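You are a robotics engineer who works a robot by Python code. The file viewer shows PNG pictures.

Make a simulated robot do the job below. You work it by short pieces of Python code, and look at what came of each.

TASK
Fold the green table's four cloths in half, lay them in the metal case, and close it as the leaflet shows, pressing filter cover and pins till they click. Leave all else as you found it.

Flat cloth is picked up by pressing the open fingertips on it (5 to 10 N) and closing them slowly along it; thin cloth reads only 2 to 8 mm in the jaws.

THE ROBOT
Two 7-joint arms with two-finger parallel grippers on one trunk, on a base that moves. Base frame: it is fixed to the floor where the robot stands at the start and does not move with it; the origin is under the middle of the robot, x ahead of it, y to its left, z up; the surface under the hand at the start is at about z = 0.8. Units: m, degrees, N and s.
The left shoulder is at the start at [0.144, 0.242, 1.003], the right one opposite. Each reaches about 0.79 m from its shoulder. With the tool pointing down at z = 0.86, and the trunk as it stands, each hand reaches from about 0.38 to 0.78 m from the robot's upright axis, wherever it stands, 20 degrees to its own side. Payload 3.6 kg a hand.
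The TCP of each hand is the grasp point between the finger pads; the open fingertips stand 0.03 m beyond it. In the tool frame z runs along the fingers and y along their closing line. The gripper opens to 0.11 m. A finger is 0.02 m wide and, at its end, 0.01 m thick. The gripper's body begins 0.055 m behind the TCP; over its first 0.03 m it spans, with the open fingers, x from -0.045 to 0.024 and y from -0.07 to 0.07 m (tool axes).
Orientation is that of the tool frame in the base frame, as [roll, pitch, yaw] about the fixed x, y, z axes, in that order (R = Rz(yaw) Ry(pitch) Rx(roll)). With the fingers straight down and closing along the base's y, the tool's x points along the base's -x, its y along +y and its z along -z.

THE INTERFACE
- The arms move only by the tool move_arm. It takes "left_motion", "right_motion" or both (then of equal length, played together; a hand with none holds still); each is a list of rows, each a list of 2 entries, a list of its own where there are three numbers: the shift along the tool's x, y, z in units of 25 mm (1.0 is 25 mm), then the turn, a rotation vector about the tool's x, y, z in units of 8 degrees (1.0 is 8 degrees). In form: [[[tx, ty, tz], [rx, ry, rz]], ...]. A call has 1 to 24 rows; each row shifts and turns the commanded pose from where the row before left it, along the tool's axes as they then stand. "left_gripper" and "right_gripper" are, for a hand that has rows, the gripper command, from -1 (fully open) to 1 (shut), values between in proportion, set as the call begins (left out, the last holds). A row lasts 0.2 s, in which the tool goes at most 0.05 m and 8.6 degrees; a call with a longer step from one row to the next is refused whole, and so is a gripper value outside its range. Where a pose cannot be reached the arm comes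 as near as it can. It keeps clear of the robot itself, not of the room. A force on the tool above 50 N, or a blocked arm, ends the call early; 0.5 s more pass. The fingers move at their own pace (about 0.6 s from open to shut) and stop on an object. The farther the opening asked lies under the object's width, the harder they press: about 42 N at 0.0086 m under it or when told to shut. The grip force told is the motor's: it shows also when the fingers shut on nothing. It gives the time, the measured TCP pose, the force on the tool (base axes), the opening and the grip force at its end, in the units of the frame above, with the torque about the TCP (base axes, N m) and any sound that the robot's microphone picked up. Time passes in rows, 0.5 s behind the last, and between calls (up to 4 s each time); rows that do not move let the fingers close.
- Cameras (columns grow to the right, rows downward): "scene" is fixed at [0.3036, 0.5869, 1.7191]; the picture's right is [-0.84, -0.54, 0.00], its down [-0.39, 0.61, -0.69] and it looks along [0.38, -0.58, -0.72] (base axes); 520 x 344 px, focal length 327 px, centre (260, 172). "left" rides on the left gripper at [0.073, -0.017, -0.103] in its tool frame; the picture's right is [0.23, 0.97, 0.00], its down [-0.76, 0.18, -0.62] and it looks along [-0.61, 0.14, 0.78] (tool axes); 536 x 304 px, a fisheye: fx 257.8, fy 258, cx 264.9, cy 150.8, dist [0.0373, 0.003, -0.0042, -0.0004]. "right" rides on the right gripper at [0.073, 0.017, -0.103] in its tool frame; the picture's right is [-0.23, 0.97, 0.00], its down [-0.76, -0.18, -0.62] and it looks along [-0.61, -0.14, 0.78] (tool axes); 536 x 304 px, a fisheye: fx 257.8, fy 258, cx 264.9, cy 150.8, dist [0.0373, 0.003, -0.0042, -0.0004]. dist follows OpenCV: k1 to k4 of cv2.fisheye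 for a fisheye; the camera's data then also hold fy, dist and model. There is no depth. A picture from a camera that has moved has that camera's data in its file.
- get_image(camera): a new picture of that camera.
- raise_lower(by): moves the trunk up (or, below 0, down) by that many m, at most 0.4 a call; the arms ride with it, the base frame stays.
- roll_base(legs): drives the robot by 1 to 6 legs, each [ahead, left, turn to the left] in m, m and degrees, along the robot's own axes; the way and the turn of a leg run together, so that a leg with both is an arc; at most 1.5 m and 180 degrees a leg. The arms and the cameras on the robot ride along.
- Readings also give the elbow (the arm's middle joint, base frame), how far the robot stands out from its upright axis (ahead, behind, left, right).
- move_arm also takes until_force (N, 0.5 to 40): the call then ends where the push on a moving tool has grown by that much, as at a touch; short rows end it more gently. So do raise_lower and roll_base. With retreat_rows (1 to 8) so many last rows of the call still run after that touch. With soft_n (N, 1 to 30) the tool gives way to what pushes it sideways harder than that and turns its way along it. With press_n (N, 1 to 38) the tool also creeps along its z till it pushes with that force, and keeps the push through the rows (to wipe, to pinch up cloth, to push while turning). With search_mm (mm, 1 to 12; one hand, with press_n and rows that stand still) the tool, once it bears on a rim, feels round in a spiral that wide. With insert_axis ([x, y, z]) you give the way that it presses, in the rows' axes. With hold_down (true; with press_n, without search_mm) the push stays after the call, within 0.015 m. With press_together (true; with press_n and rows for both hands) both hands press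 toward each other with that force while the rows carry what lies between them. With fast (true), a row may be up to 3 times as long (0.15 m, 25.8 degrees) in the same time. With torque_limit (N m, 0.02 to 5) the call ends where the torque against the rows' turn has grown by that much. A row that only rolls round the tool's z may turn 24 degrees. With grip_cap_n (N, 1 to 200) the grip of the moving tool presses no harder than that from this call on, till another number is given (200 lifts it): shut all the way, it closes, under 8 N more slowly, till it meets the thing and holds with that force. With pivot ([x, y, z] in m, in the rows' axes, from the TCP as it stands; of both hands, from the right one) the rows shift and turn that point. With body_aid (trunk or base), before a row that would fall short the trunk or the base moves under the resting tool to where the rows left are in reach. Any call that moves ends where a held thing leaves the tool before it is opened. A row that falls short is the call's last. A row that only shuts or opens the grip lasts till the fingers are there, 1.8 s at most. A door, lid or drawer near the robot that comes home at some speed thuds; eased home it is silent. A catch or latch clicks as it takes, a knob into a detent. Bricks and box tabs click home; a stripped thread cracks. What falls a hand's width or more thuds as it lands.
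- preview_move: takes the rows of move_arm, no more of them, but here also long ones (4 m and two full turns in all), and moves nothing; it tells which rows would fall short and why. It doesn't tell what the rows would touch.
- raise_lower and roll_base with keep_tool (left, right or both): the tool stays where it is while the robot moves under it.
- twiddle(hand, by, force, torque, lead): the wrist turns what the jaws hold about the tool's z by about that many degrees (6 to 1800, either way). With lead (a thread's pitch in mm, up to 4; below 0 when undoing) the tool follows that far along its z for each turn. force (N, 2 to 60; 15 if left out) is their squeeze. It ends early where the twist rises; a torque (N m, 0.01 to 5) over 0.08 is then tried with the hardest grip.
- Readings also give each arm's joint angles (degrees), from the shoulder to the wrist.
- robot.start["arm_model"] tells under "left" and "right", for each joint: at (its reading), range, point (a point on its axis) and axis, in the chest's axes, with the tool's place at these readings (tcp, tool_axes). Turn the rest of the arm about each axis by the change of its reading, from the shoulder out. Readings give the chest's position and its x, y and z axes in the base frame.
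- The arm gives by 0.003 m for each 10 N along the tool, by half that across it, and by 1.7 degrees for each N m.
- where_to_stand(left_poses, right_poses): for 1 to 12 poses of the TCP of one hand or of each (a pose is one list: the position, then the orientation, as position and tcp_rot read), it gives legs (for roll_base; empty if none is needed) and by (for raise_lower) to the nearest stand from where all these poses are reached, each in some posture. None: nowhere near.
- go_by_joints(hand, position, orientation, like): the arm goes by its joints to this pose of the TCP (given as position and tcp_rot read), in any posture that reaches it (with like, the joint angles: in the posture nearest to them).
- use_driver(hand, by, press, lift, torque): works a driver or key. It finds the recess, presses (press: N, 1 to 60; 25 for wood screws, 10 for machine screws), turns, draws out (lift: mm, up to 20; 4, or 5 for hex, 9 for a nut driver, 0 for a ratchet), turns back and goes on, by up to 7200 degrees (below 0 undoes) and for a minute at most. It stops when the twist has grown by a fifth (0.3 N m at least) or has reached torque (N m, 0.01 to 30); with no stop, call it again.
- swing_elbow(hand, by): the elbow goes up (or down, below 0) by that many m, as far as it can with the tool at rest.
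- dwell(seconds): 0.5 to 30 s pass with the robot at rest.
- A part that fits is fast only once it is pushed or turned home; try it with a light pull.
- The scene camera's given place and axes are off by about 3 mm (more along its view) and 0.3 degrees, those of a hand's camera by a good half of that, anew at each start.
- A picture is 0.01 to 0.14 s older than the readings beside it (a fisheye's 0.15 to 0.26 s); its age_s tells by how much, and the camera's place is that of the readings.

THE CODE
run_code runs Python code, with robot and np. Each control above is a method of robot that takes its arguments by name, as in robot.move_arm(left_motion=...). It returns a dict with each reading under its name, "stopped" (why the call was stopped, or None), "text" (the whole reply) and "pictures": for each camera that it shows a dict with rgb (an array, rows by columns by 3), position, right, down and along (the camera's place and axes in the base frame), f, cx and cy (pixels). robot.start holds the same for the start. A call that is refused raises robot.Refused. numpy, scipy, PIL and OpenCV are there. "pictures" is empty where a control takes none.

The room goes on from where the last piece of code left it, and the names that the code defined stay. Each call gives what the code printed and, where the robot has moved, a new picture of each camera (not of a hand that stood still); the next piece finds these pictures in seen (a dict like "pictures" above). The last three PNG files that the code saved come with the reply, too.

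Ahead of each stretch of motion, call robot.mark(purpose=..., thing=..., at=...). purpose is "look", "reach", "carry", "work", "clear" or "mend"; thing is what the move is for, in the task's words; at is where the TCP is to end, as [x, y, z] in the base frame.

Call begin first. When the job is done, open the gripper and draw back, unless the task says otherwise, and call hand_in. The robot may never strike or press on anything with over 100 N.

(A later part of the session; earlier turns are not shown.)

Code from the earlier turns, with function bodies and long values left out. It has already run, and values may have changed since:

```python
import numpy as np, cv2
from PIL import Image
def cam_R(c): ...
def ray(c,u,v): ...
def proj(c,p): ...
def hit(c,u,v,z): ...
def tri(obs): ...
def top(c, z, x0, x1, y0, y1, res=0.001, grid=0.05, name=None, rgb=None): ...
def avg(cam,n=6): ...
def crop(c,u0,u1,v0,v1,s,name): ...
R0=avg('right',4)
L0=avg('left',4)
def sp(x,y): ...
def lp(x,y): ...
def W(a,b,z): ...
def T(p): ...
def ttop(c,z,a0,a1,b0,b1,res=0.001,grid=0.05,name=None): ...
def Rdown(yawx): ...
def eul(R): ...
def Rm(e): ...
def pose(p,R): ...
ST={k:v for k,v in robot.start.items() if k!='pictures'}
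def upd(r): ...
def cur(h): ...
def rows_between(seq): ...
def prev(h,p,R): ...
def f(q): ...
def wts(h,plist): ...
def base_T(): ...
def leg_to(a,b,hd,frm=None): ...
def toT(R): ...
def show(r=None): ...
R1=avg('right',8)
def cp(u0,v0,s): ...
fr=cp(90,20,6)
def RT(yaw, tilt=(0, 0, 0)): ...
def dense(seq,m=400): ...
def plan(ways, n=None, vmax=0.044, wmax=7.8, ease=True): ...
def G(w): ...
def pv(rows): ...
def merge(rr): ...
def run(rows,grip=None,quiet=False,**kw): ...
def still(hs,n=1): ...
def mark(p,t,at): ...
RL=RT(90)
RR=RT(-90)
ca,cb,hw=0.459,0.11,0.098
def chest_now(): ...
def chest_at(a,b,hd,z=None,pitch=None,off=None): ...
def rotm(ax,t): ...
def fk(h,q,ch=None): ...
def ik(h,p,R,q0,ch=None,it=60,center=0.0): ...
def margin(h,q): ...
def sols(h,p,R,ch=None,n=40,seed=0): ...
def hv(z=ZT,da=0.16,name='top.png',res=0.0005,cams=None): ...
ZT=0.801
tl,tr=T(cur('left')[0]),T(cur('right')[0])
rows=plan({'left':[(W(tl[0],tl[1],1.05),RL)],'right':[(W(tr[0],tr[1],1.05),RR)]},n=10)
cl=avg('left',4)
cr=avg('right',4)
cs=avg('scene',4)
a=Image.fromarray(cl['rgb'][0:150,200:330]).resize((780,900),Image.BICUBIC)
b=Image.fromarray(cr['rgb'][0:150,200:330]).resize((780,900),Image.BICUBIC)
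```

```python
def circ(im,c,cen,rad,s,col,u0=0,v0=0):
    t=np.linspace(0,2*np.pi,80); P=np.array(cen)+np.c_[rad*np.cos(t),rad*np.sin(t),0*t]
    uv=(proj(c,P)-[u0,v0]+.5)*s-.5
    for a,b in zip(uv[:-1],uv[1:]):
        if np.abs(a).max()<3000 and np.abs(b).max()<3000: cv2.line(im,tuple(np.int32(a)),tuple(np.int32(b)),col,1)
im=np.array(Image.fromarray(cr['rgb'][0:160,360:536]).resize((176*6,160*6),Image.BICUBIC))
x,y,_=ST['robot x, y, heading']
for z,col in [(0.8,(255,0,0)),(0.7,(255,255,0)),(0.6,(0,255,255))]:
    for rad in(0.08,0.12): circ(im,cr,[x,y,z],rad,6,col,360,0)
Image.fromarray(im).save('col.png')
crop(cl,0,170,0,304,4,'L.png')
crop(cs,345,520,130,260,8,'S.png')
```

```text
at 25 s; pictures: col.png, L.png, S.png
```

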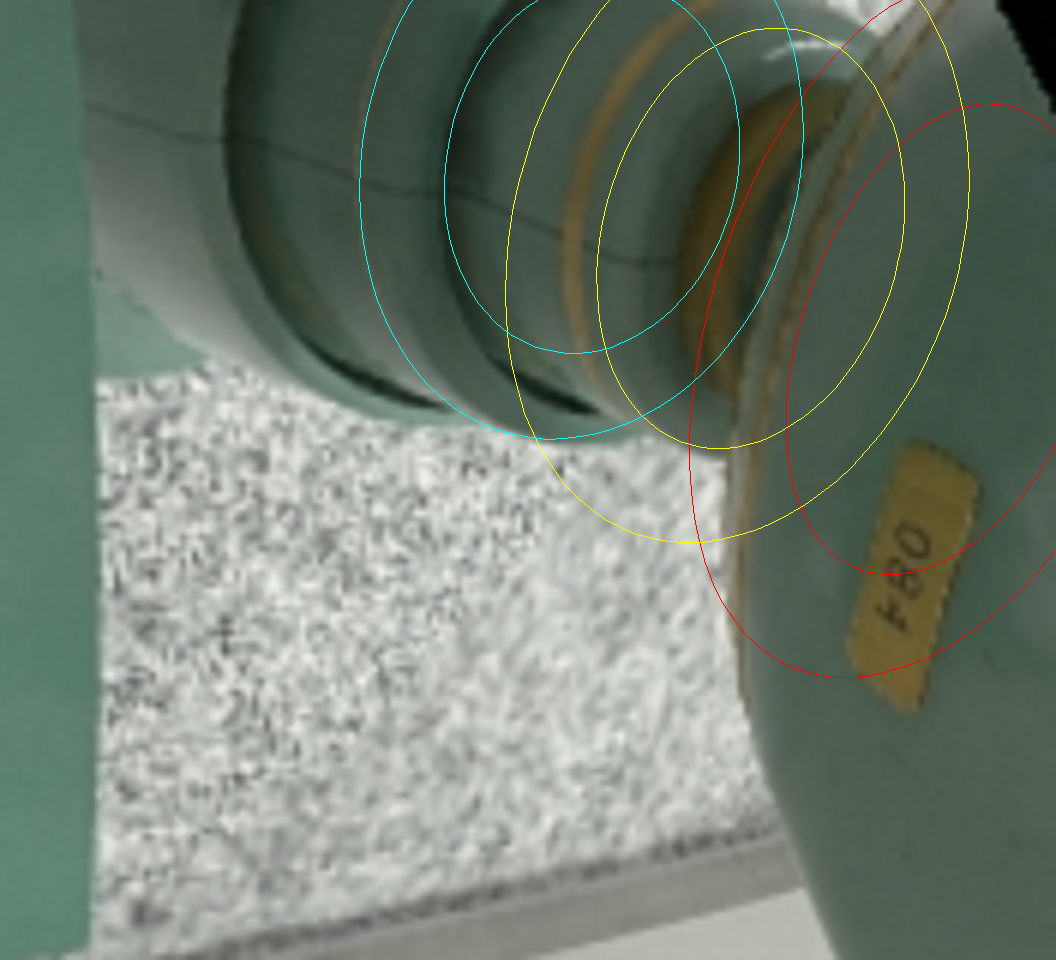

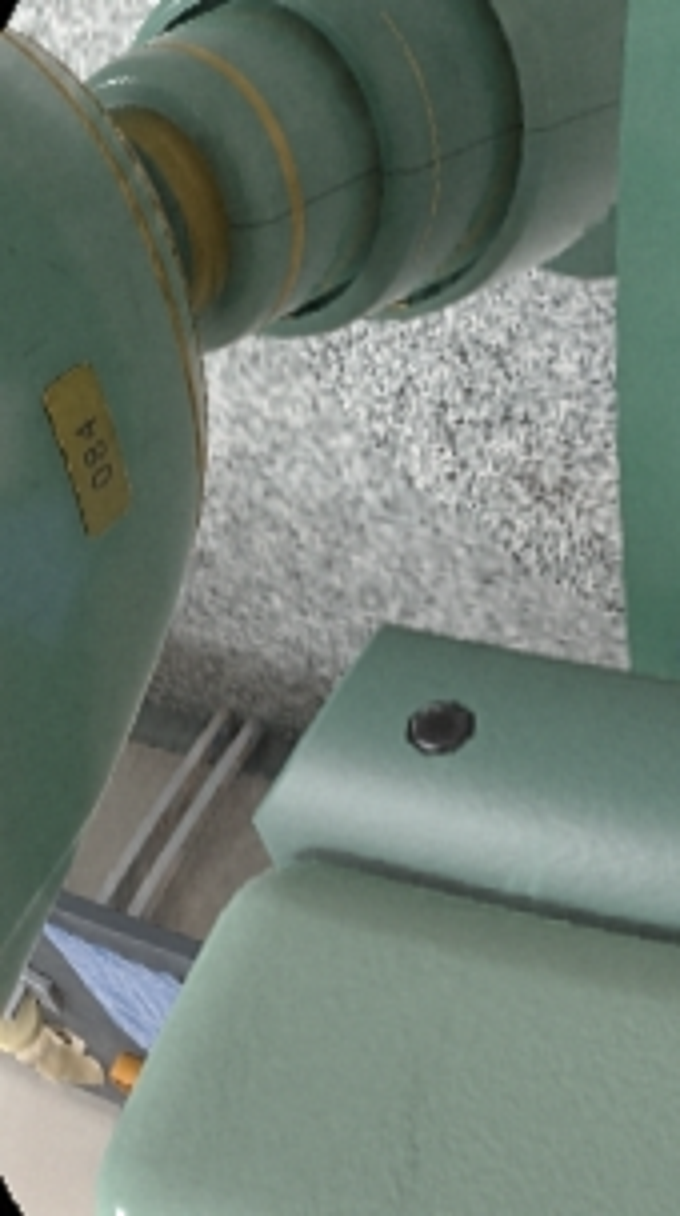

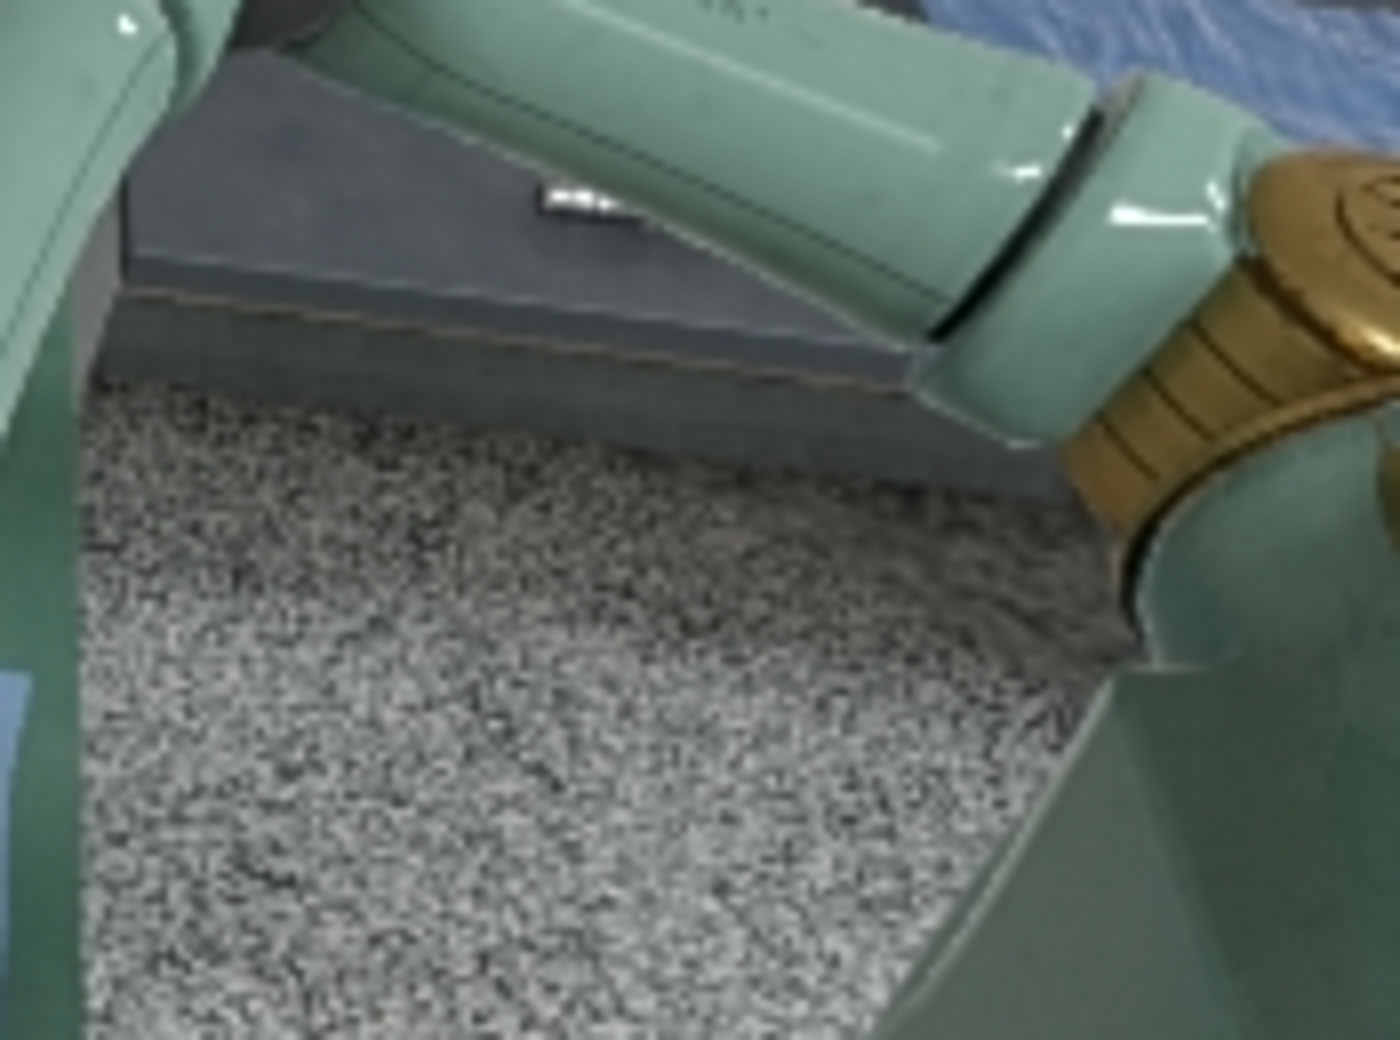

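```python
ch=chest_at(0.10,-0.42,0)
for a,z in[(0.605,0.95),(0.474,0.845)]:
    for h,b,R in[('left',-0.532+hw,RL),('right',-0.532-hw,RR)]:
        q,e,pts=ik(h,W(a,b,z),R,ST[h+'_joint angles'],ch,center=10); print(h,a,np.round(q),round(e,4),round(margin(h,q)),np.round(T(pts[3]),2))
mark('carry','white cloth',W(0.564,-0.32,1.047))
r=upd(robot.roll_base(legs=[leg_to(0.10,-0.42,0.0)])); show(r)
```

```text
left 0.605 [  86.    6.  -87.   75.  114. -109.   14.] 0.0 29 [ 0.47 -0.18  1.15]
right 0.605 [  86.   42.  -87.   96.  115. -105.   -2.] 0.0 48 [ 0.41 -0.85  1.16]
left 0.474 [  72.   11.  -94.   99.   96. -103.   32.] 0.0 34 [ 0.45 -0.15  1.07]
right 0.474 [ 66.  51. -87. 119.  92. -97.  10.] 0.0 25 [ 0.35 -0.89  1.09]
t 28.5 base [ 0.101 -0.412  0.3  ] chest [ 0.151 -0.415  1.209] pitch 7.4 travel [-0.322, 0.441] out [0.52, 0.31, 0.44, 0.42]
left [ 0.5658 -0.3037  1.0465] x [-0.007  1.    -0.002] z [ 0.002 -0.002 -1.   ] F [ 0.2 -0.6 -0.1] M [0.   0.01 0.01] w 0.0022 25.2 elb [ 0.451 -0.038  1.22 ] q [99.8, 30.5, -87.5, 103.4, 130.3, -113.8, 20.5]
right [ 0.5692 -0.4999  1.0458] x [ 0.012 -1.     0.003] z [-0.007 -0.004 -1.   ] F [ 0.2  0.  -0.4] M [0.07 0.04 0.  ] w 0.0022 25.8 elb [ 0.463 -0.769  1.239] q [104.1, 26.7, -93.1, 100.6, 130.9, -108.3, 18.1]
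at 29 s; pictures: scene, right, left
```

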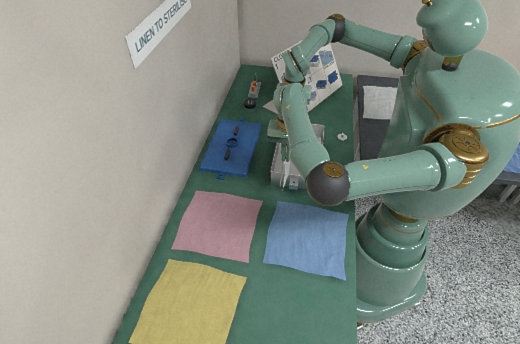

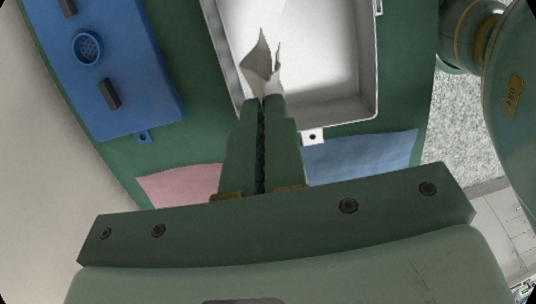

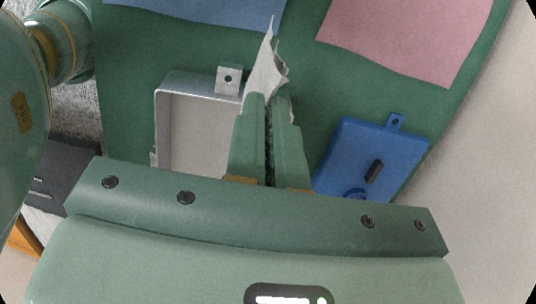

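```python
L3=avg('left',4); R3=avg('right',4); S3=avg('scene',4)
def blob(c,u,v,r=4,dark=True):
    g=c['rgb'].astype(float).mean(2); u0,v0=int(round(u)),int(round(v))
    w=g[v0-r:v0+r+1,u0-r:u0+r+1]; 
    w=np.clip((np.percentile(w,70)+w.min())/2-w,0,None) if dark else np.clip(w-(np.percentile(w,30)+w.max())/2,0,None)
    yy,xx=np.mgrid[-r:r+1,-r:r+1]; return (u0+(w*xx).sum()/w.sum(),v0+(w*yy).sum()/w.sum())
hl=blob(L3,228,79,5); hr=blob(R3,312,136,5); print(hl,hr)
p,e=tri([(L3,*hl),(R3,*hr)]); print(T(p),e)
p,e=tri([(R1,*fr(1208,378)),(R3,*hr),(R0,*lp(1498,471))]); print(T(p),e)
a=ttop(L3,0.873,0.38,0.68,-0.6,-0.3,res=0.0005,grid=0.02)
b=ttop(R3,0.873,0.38,0.68,-0.6,-0.3,res=0.0005,grid=0.02)
Image.fromarray(np.hstack([a,b])).save('top.png')
crop(S3,330,520,120,344,5,'S.png')
crop(R3,20,200,0,160,7,'R.png')
```

```text
(np.float64(227.68580686973428), np.float64(78.46649384316267)) (np.float64(312.02666088652865), np.float64(136.23843069253277))
[ 0.53218248 -0.35783863  0.85901937] [array([-0.1, -0. ]), array([-0.1,  0. ])]
[ 0.53171233 -0.35514798  0.85710486] [array([ 0.7, -0.6]), array([0.3, 0.7]), array([-1.1,  0.9])]
at 30 s; pictures: top.png, S.png, R.png
```

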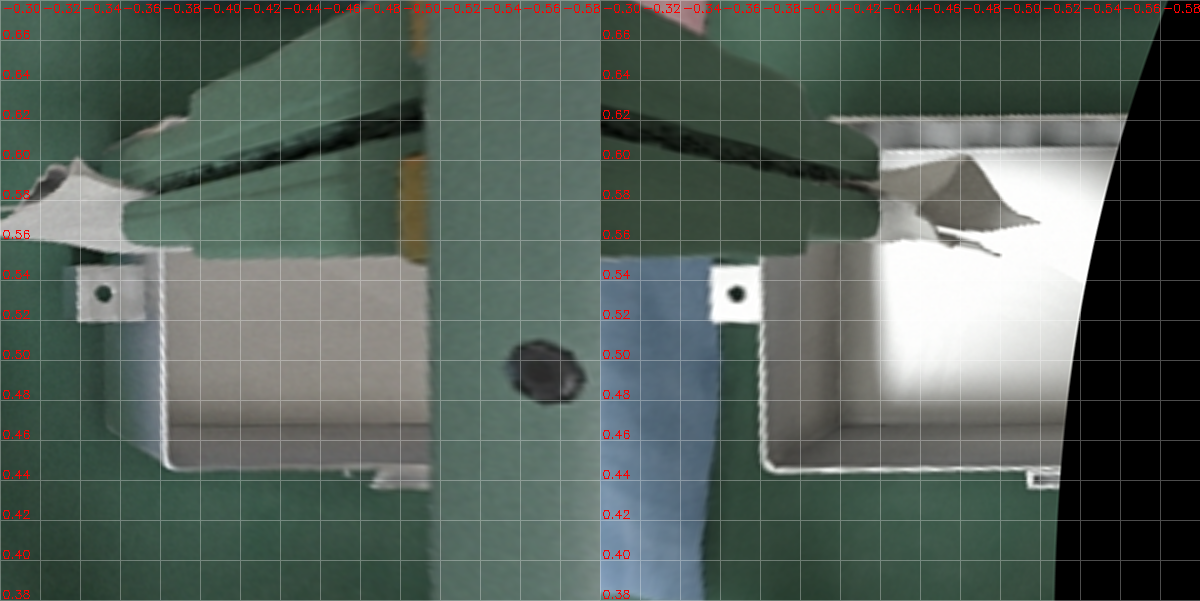

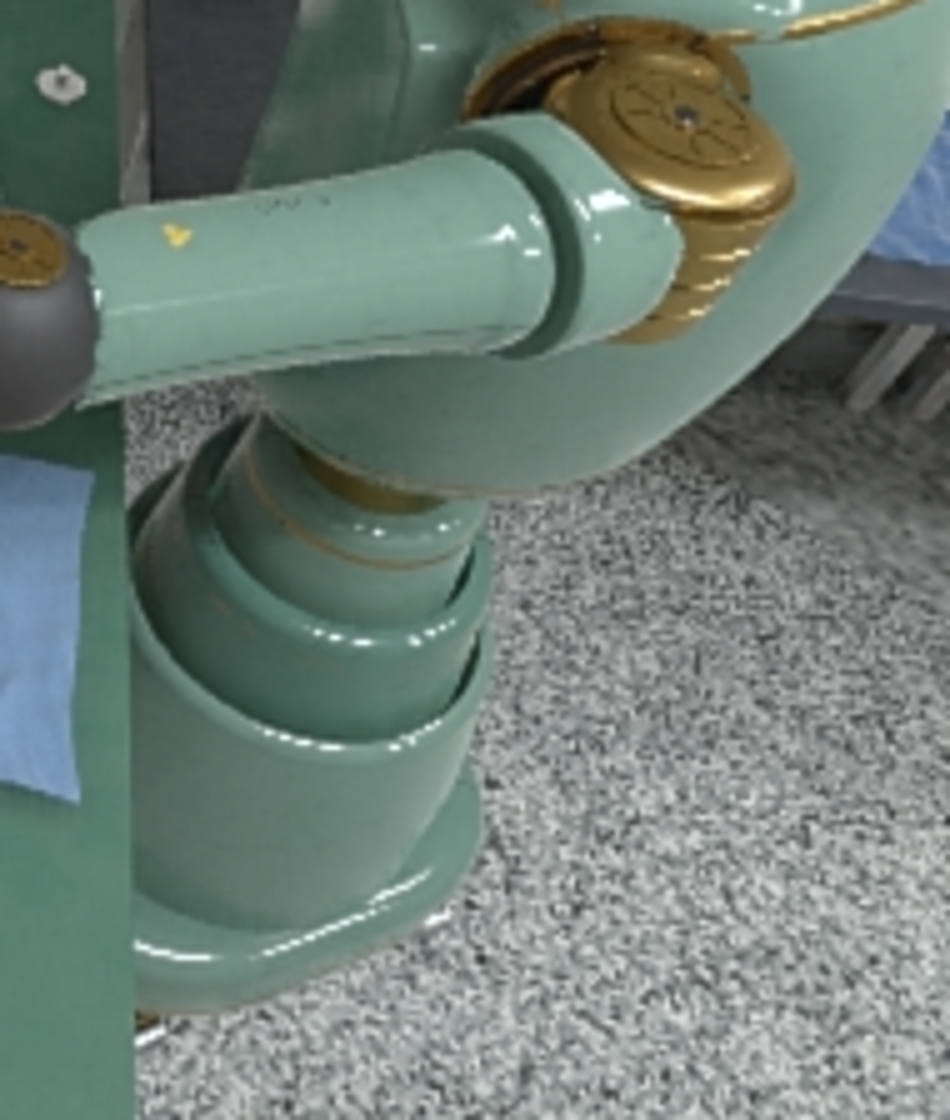

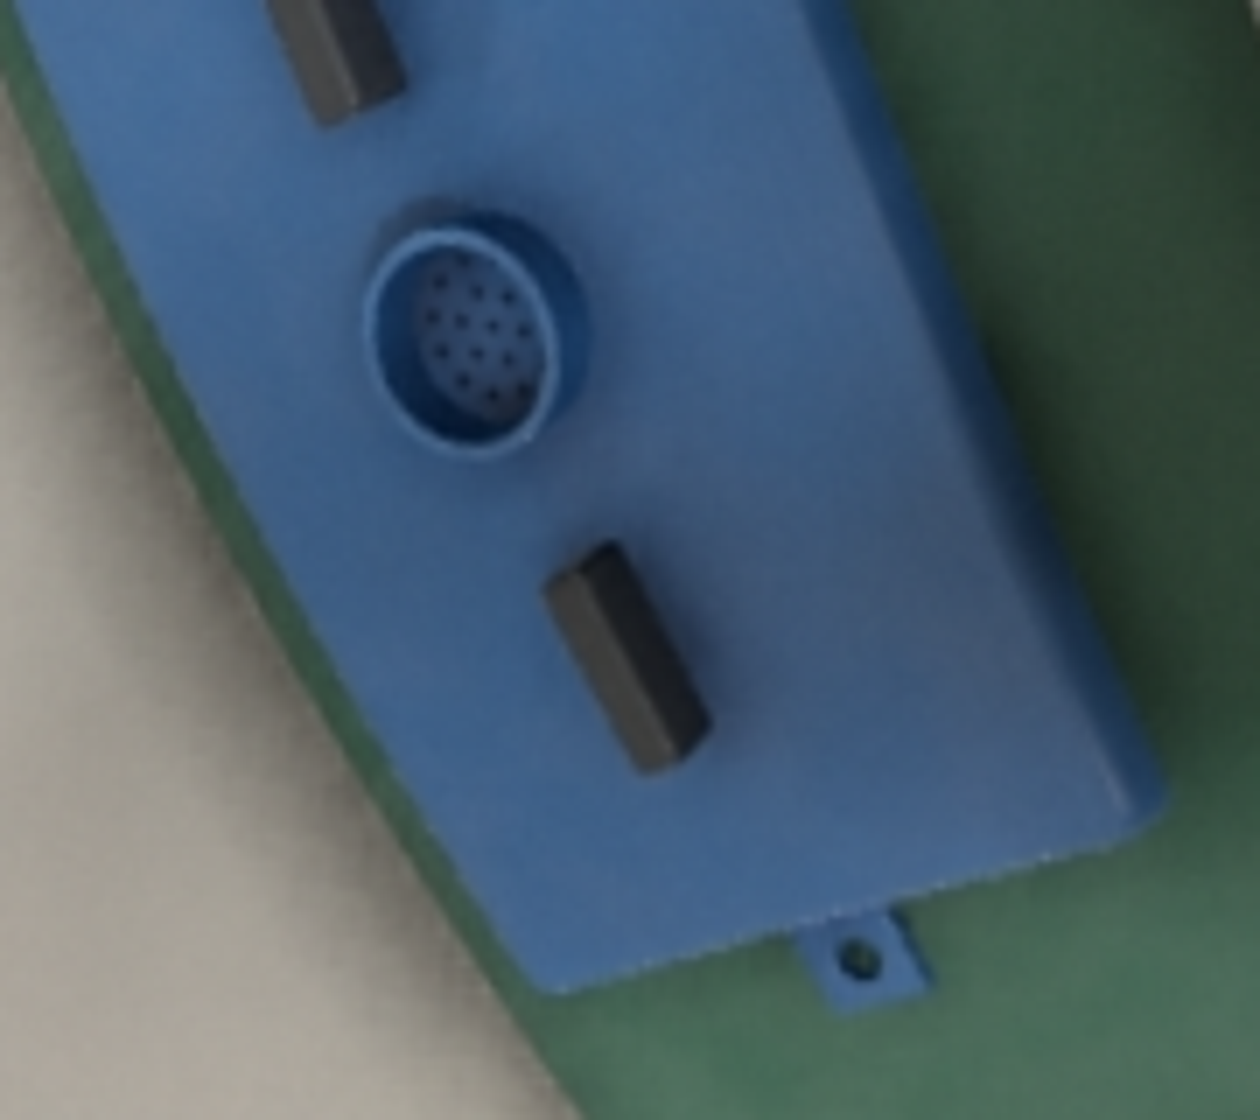

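```python
for c,pp in[(cl,[(274,15),(276,39)]),(cr,[(261,26),(281,42)])]:
    print([np.round(T(hit(c,*p,0.905)),3) for p in pp])
CA,CB=0.533,-0.533
ZF=0.803
def lay_ways(sgn,h0,hw_,end=0.058,start=0.073,L=0.11):
    # sgn=-1: free edges at the far wall, hands go toward the robot
    a0=CA-sgn*start; a1=CA+sgn*end; d=abs(a1-a0)
    pts=[(a0+sgn*0.012,L+0.085),(a0,L+0.012),(a0+sgn*0.015,L-0.005),(a0+sgn*0.04,L-0.022),(a0+sgn*0.073,L-0.05),(a0+sgn*0.106,L-0.08),(a1,0.012)]
    return [(a,h0+h+0.03) for a,h in pts]
pts=lay_ways(-1,ZF,hw); print(np.round(pts,3))
w1={'left':[(W(pts[0][0]-0.005,CB+hw,1.04),RL),(W(pts[0][0],CB+hw,pts[0][1]-0.02),RL),(W(pts[1][0],CB+hw,pts[1][1]),RL)],
    'right':[(W(pts[0][0]-0.005,CB-hw,1.04),RR),(W(pts[0][0],CB-hw,pts[0][1]-0.02),RR),(W(pts[1][0],CB-hw,pts[1][1]),RR)]}
rows=plan(w1,n=12); print(pv(rows))
```

```text
[array([0.459, 0.249, 0.905]), array([0.466, 0.227, 0.905])]
[array([ 0.458, -0.012,  0.905]), array([0.444, 0.007, 0.905])]
[[0.594 1.028]
 [0.606 0.955]
 [0.591 0.938]
 [0.566 0.921]
 [0.533 0.893]
 [0.5   0.863]
 [0.475 0.845]]
(12, 'every row is in reach')
at 30 s; pictures: scene
```

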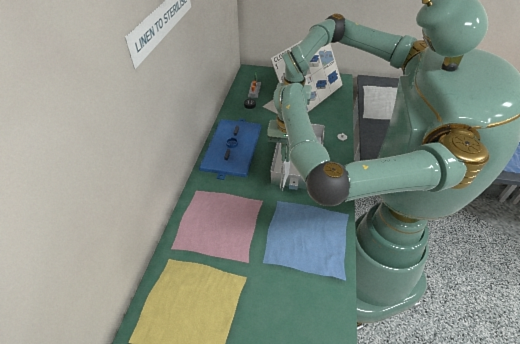

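```python
cbo=CB-0.004
w1={'left':[(W(0.585,cbo+hw,1.042),RL),(W(0.596,cbo+hw,1.0),RL),(W(0.605,cbo+hw,0.957),RL)],
    'right':[(W(0.585,cbo-hw,1.042),RR),(W(0.596,cbo-hw,1.0),RR),(W(0.605,cbo-hw,0.957),RR)]}
rows=plan(w1,n=12)
mark('carry','white cloth',W(0.475,cbo+hw,0.845))
r=run(rows)
```

```text
> left joints allow a turn about the tool's z of: [200.0, -190.0]
  > right joints allow a turn about the tool's z of: [200.0, -180.0]
t 33.3 base [ 0.101 -0.413  0.3  ] chest [ 0.151 -0.415  1.209] pitch 7.4 travel [-0.322, 0.441] out [0.56, 0.31, 0.3, 0.51]
left [ 0.6048 -0.4382  0.9564] x [-0.     1.     0.002] z [ 0.     0.002 -1.   ] F [-0.2 -0.5 -0.1] M [-0.01 -0.03  0.01] w 0.0022 25.8 elb [ 0.479 -0.178  1.165] q [89.8, 3.9, -90.3, 74.3, 116.3, -105.7, 13.5]
right [ 0.6051 -0.6341  0.9574] x [-0.002 -1.     0.002] z [-0.002 -0.002 -1.   ] F [0.2 0.3 0. ] M [0.03 0.04 0.  ] w 0.0022 25.6 elb [ 0.416 -0.851  1.176] q [90.4, 44.3, -91.0, 98.4, 116.1, -102.6, -3.0]
at 33 s; pictures: scene, right, left
```

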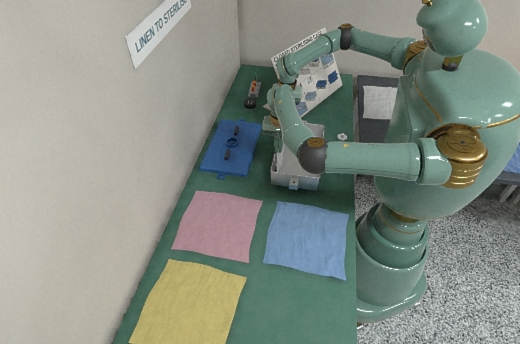

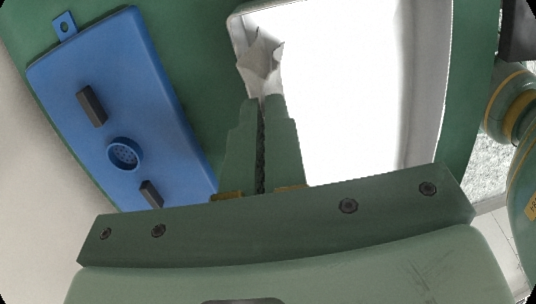

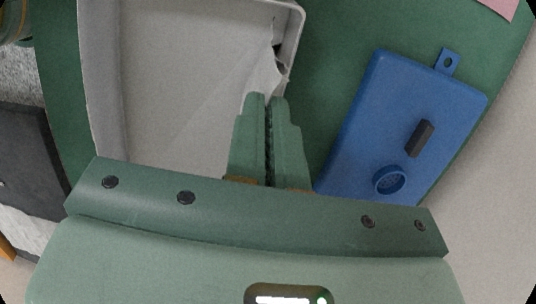

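```python
def zz(u0,u1,v0,v1,s,name='z.png',n=3,cams=None):
    ims=[]
    for h in('left','right'):
        c=cams[h] if cams else avg(h,n)
        ims.append(np.array(Image.fromarray(c['rgb'][v0:v1,u0:u1]).resize(((u1-u0)*s,(v1-v0)*s),Image.BICUBIC)))
    Image.fromarray(np.hstack(ims)).save(name)
zz(200,330,0,150,6,'before.png')
L4=avg('left',3); R4=avg('right',3)
pp=pts[2:]
rows=plan({'left':[(W(a,cbo+hw,z),RL) for a,z in pp],'right':[(W(a,cbo-hw,z),RR) for a,z in pp]},n=12)
r=run(rows)
zz(60,470,0,220,2,'after.png')
```

```text
> left joints allow a turn about the tool's z of: [200.0, -140.0]
  > right joints allow a turn about the tool's z of: [160.0, -180.0]
t 36.6 base [ 0.101 -0.413  0.3  ] chest [ 0.151 -0.415  1.208] pitch 7.4 travel [-0.322, 0.441] out [0.44, 0.31, 0.31, 0.54]
left [ 0.4752 -0.4397  0.8459] x [0.002 1.    0.003] z [ 0.002  0.003 -1.   ] F [-0.  -0.6  0.2] M [ 0.   -0.02  0.01] w 0.0022 25.7 elb [ 0.461 -0.157  1.093] q [77.2, 7.8, -99.8, 97.4, 97.7, -97.2, 32.2]
right [ 0.4757 -0.6358  0.8458] x [-0.    -1.    -0.005] z [-0.002  0.005 -1.   ] F [0.1 0.4 0.9] M [0.04 0.01 0.01] w 0.0022 25.8 elb [ 0.363 -0.89   1.12 ] q [73.8, 53.9, -96.7, 120.8, 90.9, -89.9, 7.9]
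at 37 s; pictures: scene, right, left, before.png, after.png
```

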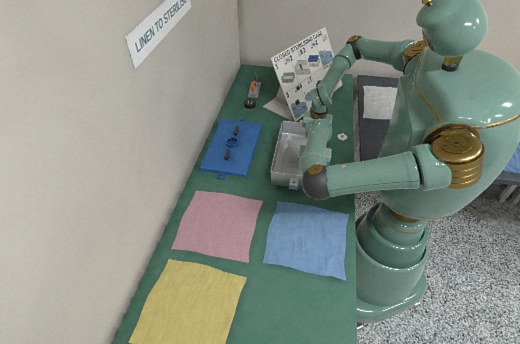

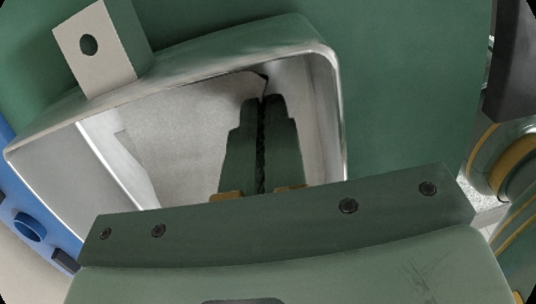

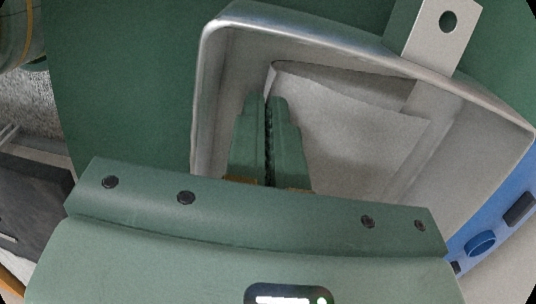

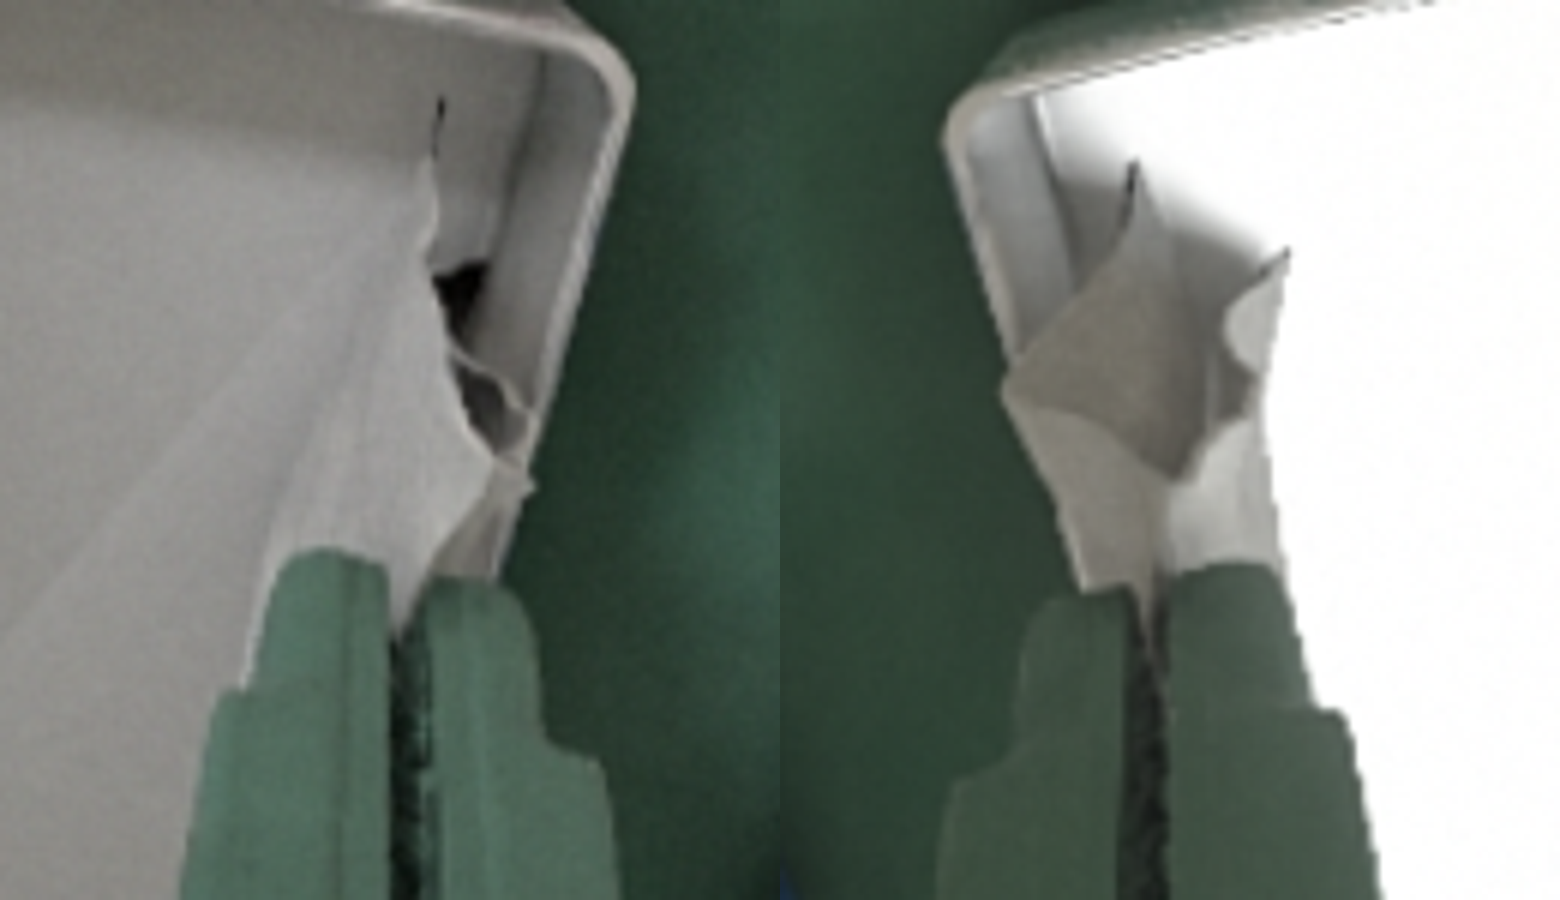

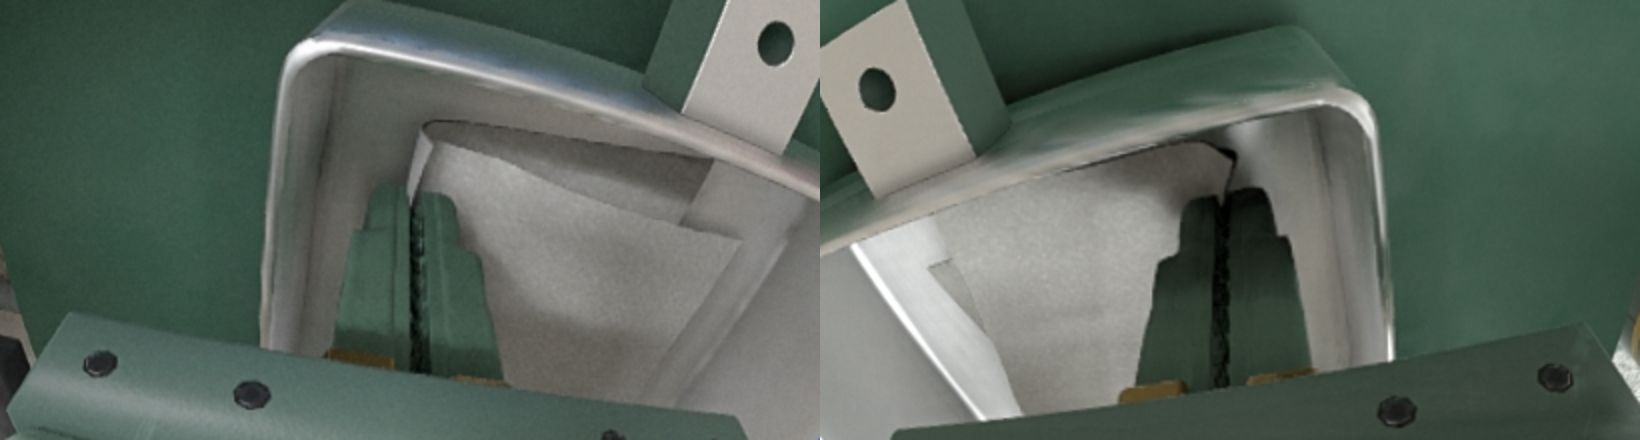

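```python
L5=avg('left',4); R5=avg('right',4)
def enh(im): 
    l=cv2.cvtColor(im,cv2.COLOR_RGB2LAB); l[...,0]=cv2.createCLAHE(3.0,(4,4)).apply(l[...,0]); return cv2.cvtColor(l,cv2.COLOR_LAB2RGB)
def casev(cl,cr,z,name='top.png'):
    a=ttop(cl,z,0.43,0.64,-0.54,-0.37,res=0.0003,grid=0.02)
    b=ttop(cr,z,0.43,0.64,-0.70,-0.53,res=0.0003,grid=0.02)
    n=min(len(a),len(b)); Image.fromarray(np.hstack([enh(a)[:n],enh(b)[:n]])).save(name)
casev(L5,R5,0.806)
```

```text
at 37 s; pictures: top.png
```

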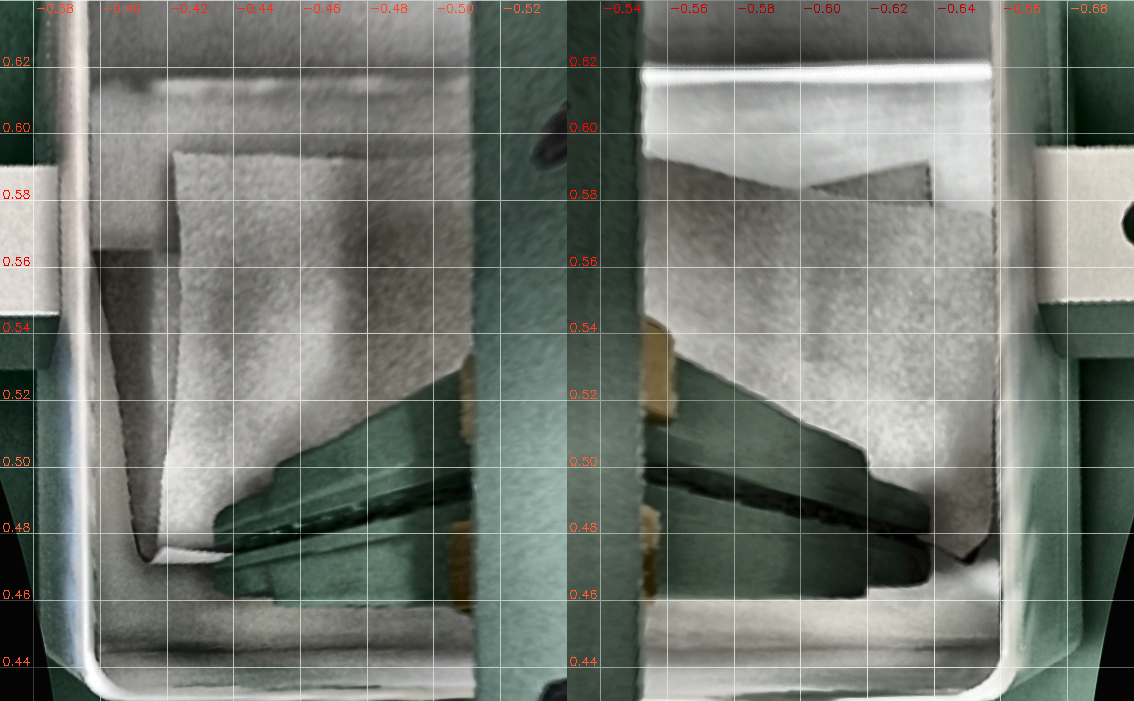

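```python
a=enh(np.array(Image.fromarray(L5['rgb'][40:200,240:450]).resize((210*7,160*7),Image.BICUBIC))); Image.fromarray(a).save('a.png')
a=enh(np.array(Image.fromarray(R5['rgb'][50:215,90:300]).resize((210*7,165*7),Image.BICUBIC))); Image.fromarray(a).save('b.png')
a=enh(np.array(Image.fromarray(L0['rgb'][0:200,0:430]).resize((430*4,200*4),Image.BICUBIC))); Image.fromarray(a).save('c.png')
```

```text
at 37 s; pictures: a.png, b.png, c.png
```

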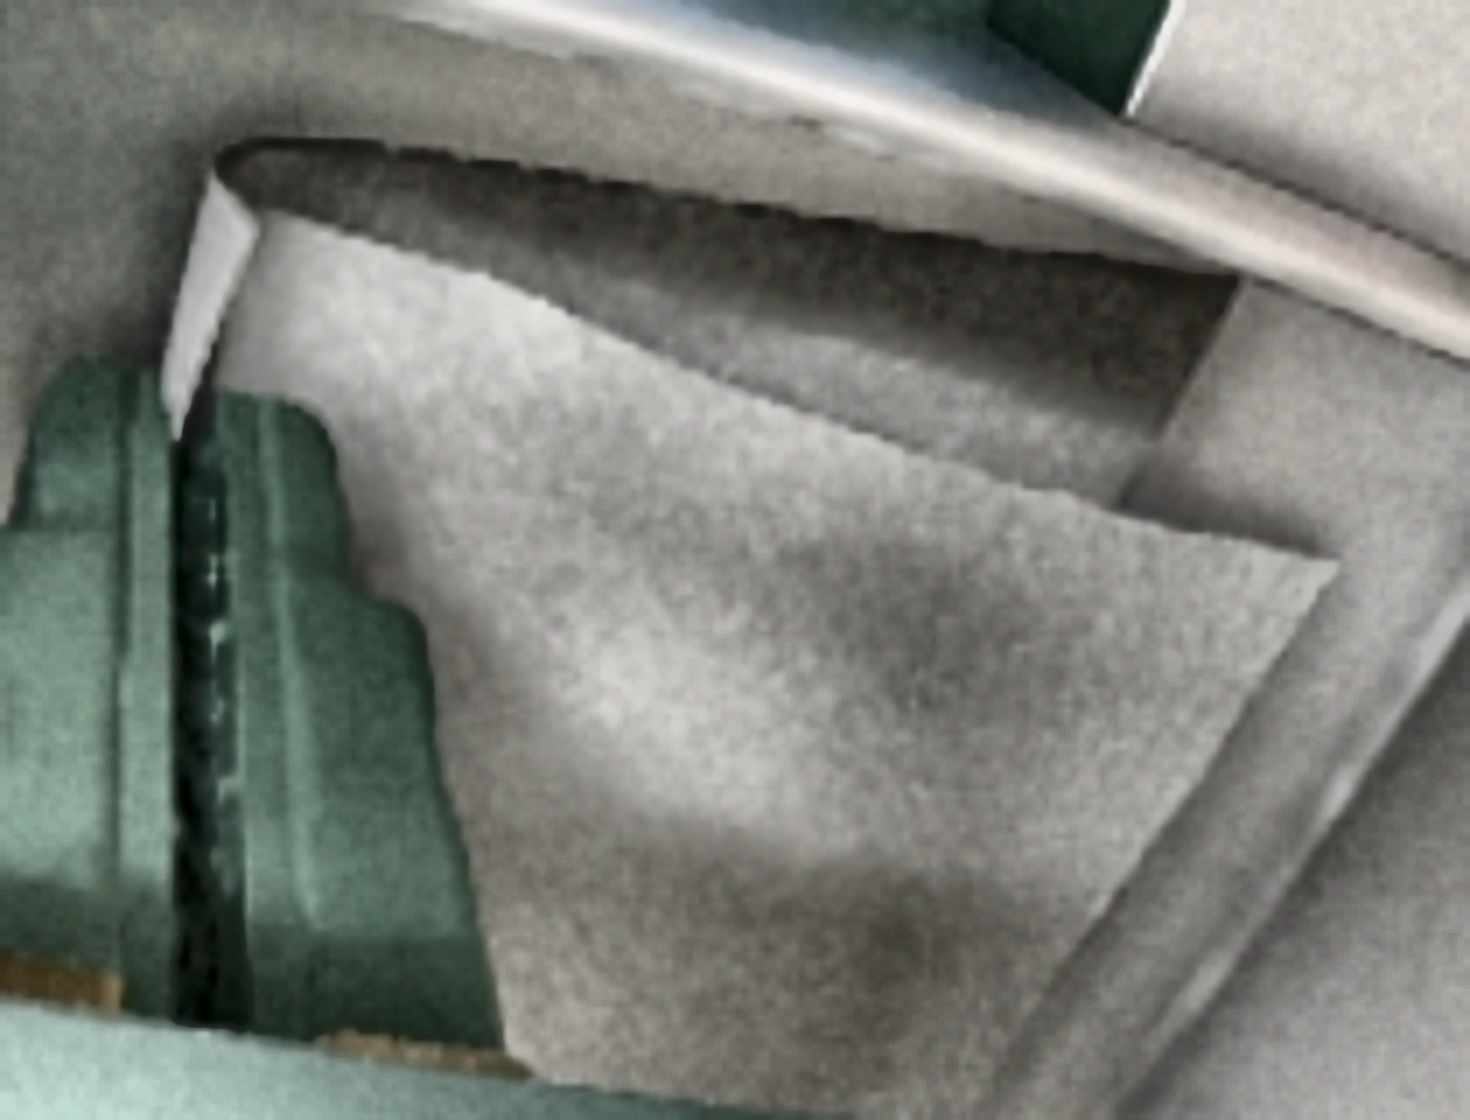

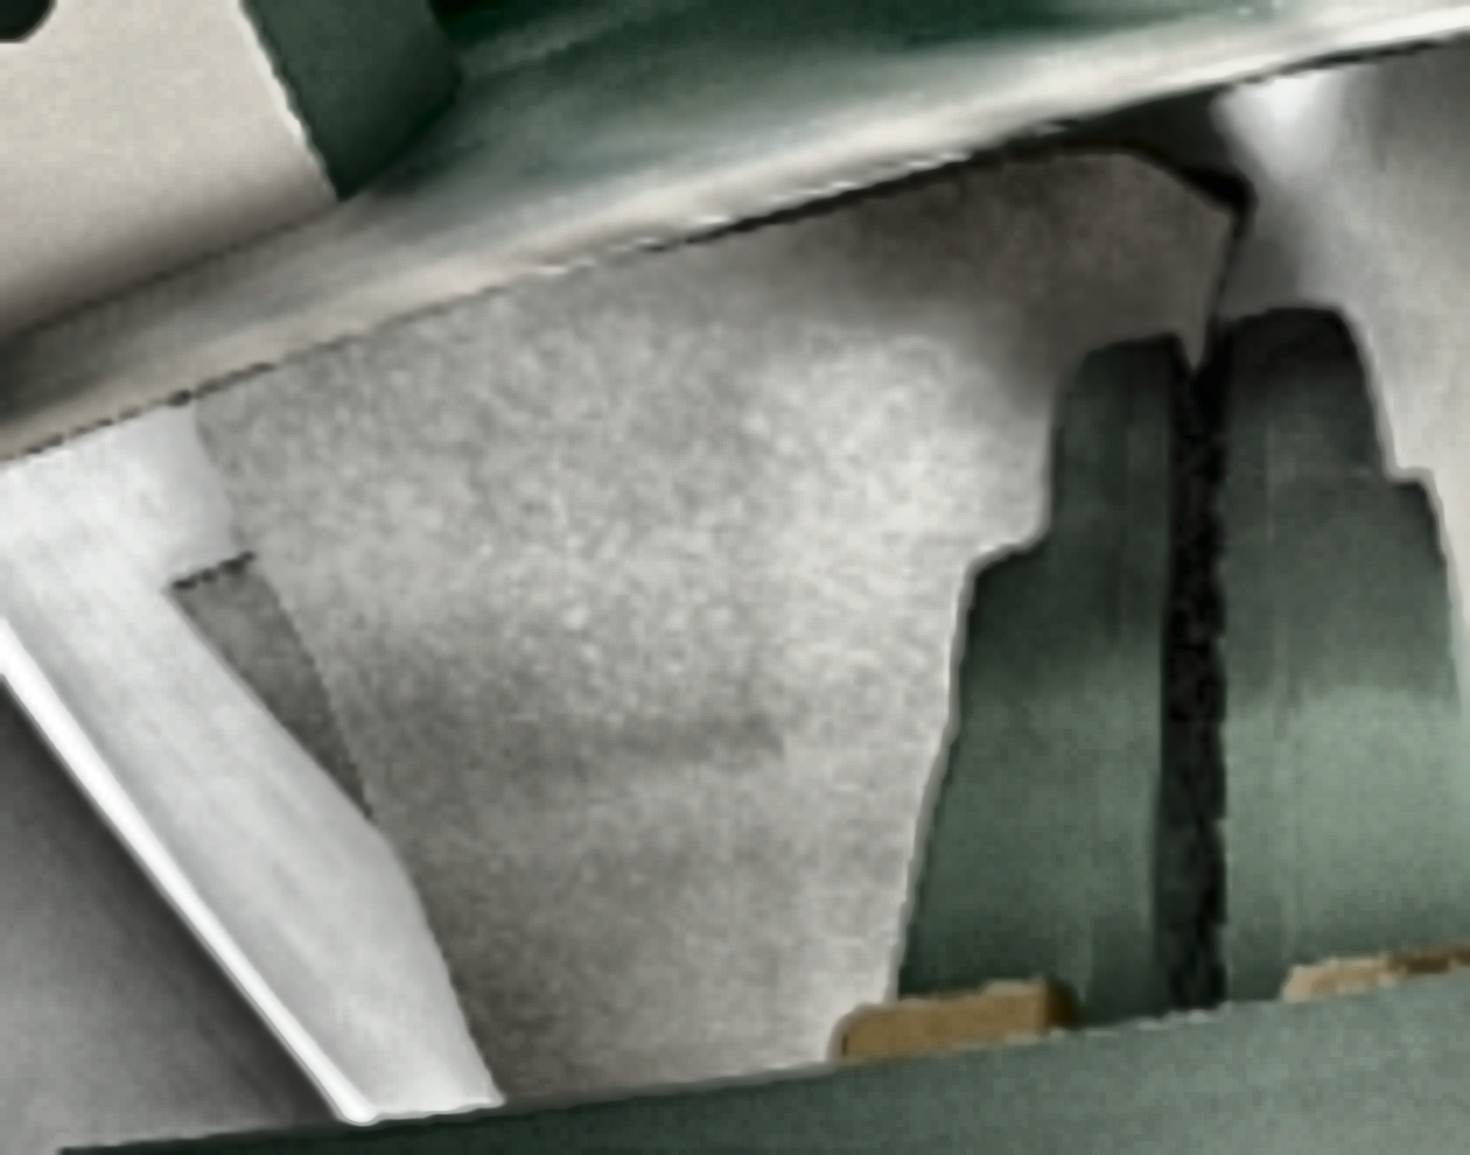

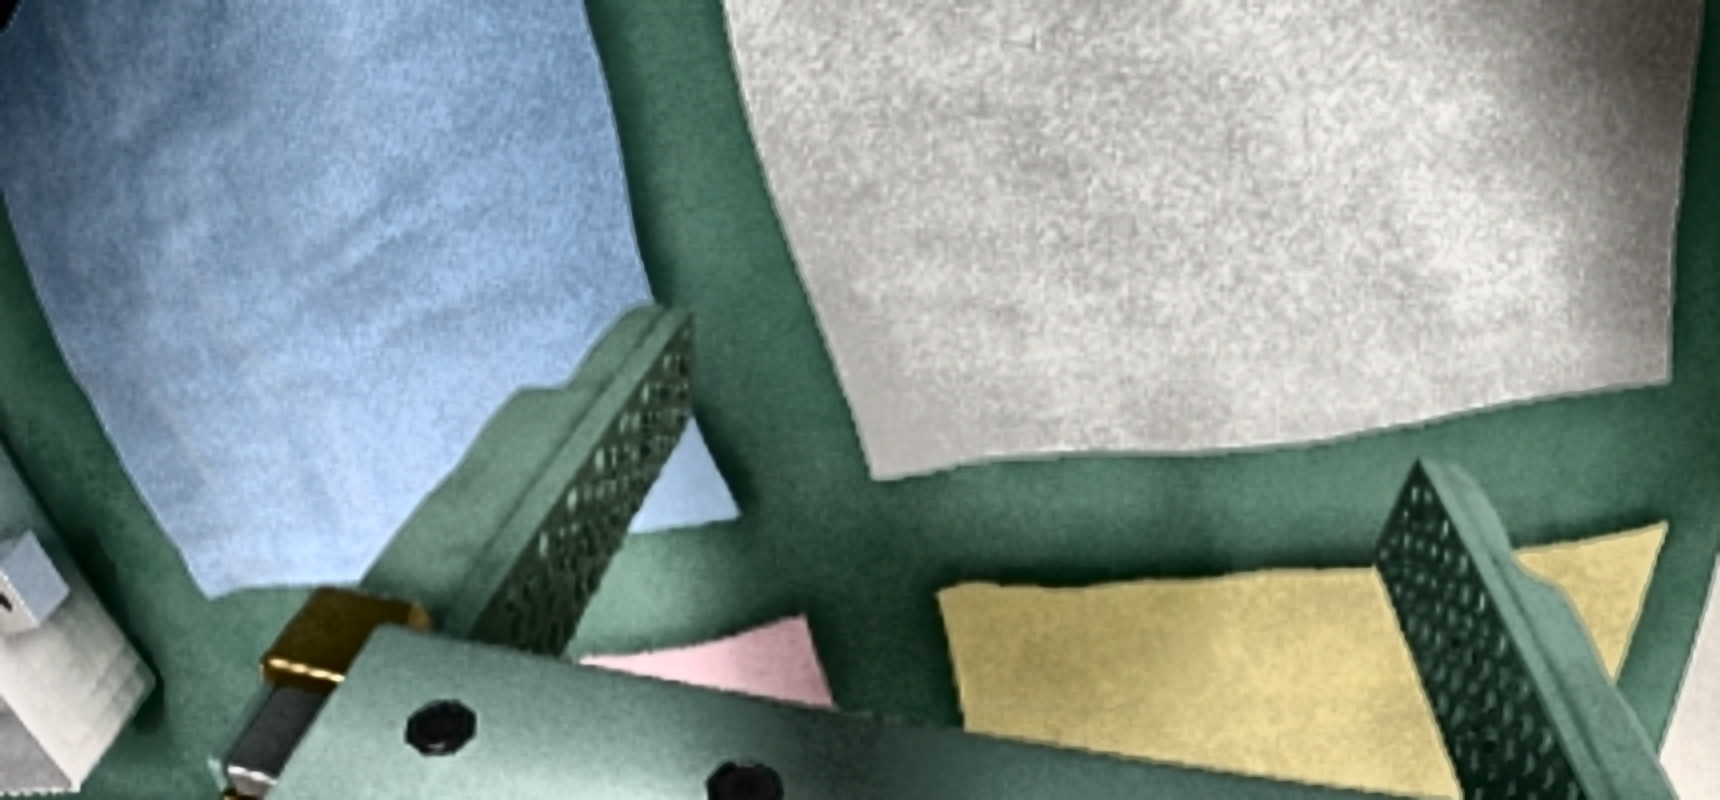

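```python
mark('mend','white cloth',W(0.527,-0.446,0.838))
r=run(still(['left'],2),grip={'left':G(0.014)},quiet=True)
rows=plan({'left':[(W(0.478,-0.44,0.868),RL),(W(0.51,-0.444,0.868),RL),(W(0.527,-0.446,0.848),RL)]},n=6)
r=run(rows)
L6=avg('left',3); R6=avg('right',3); casev(L6,R6,0.806)
```

```text
> left joints allow a turn about the tool's z of: [190.0, -150.0]
t 43.5 base [ 0.101 -0.413  0.3  ] chest [ 0.151 -0.415  1.208] pitch 7.4 travel [-0.322, 0.441] out [0.48, 0.31, 0.31, 0.54]
left [ 0.5263 -0.4459  0.8479] x [0.002 1.    0.003] z [-0.002  0.003 -1.   ] F [ 0.   0.1 -0.1] M [-0.    0.02  0.01] w 0.0143 0.1 elb [ 0.462 -0.17   1.096] q [77.5, 5.4, -96.7, 85.6, 100.0, -96.6, 21.8]
right [ 0.475  -0.6358  0.8456] x [-0.    -1.    -0.005] z [-0.002  0.005 -1.   ] F [ 0.1 -0.3  0.7] M [0.03 0.01 0.01] w 0.0022 25.4 elb [ 0.363 -0.89   1.12 ] q [73.8, 54.0, -96.7, 120.9, 90.8, -89.9, 8.0]
at 44 s; pictures: scene, left, top.png
```

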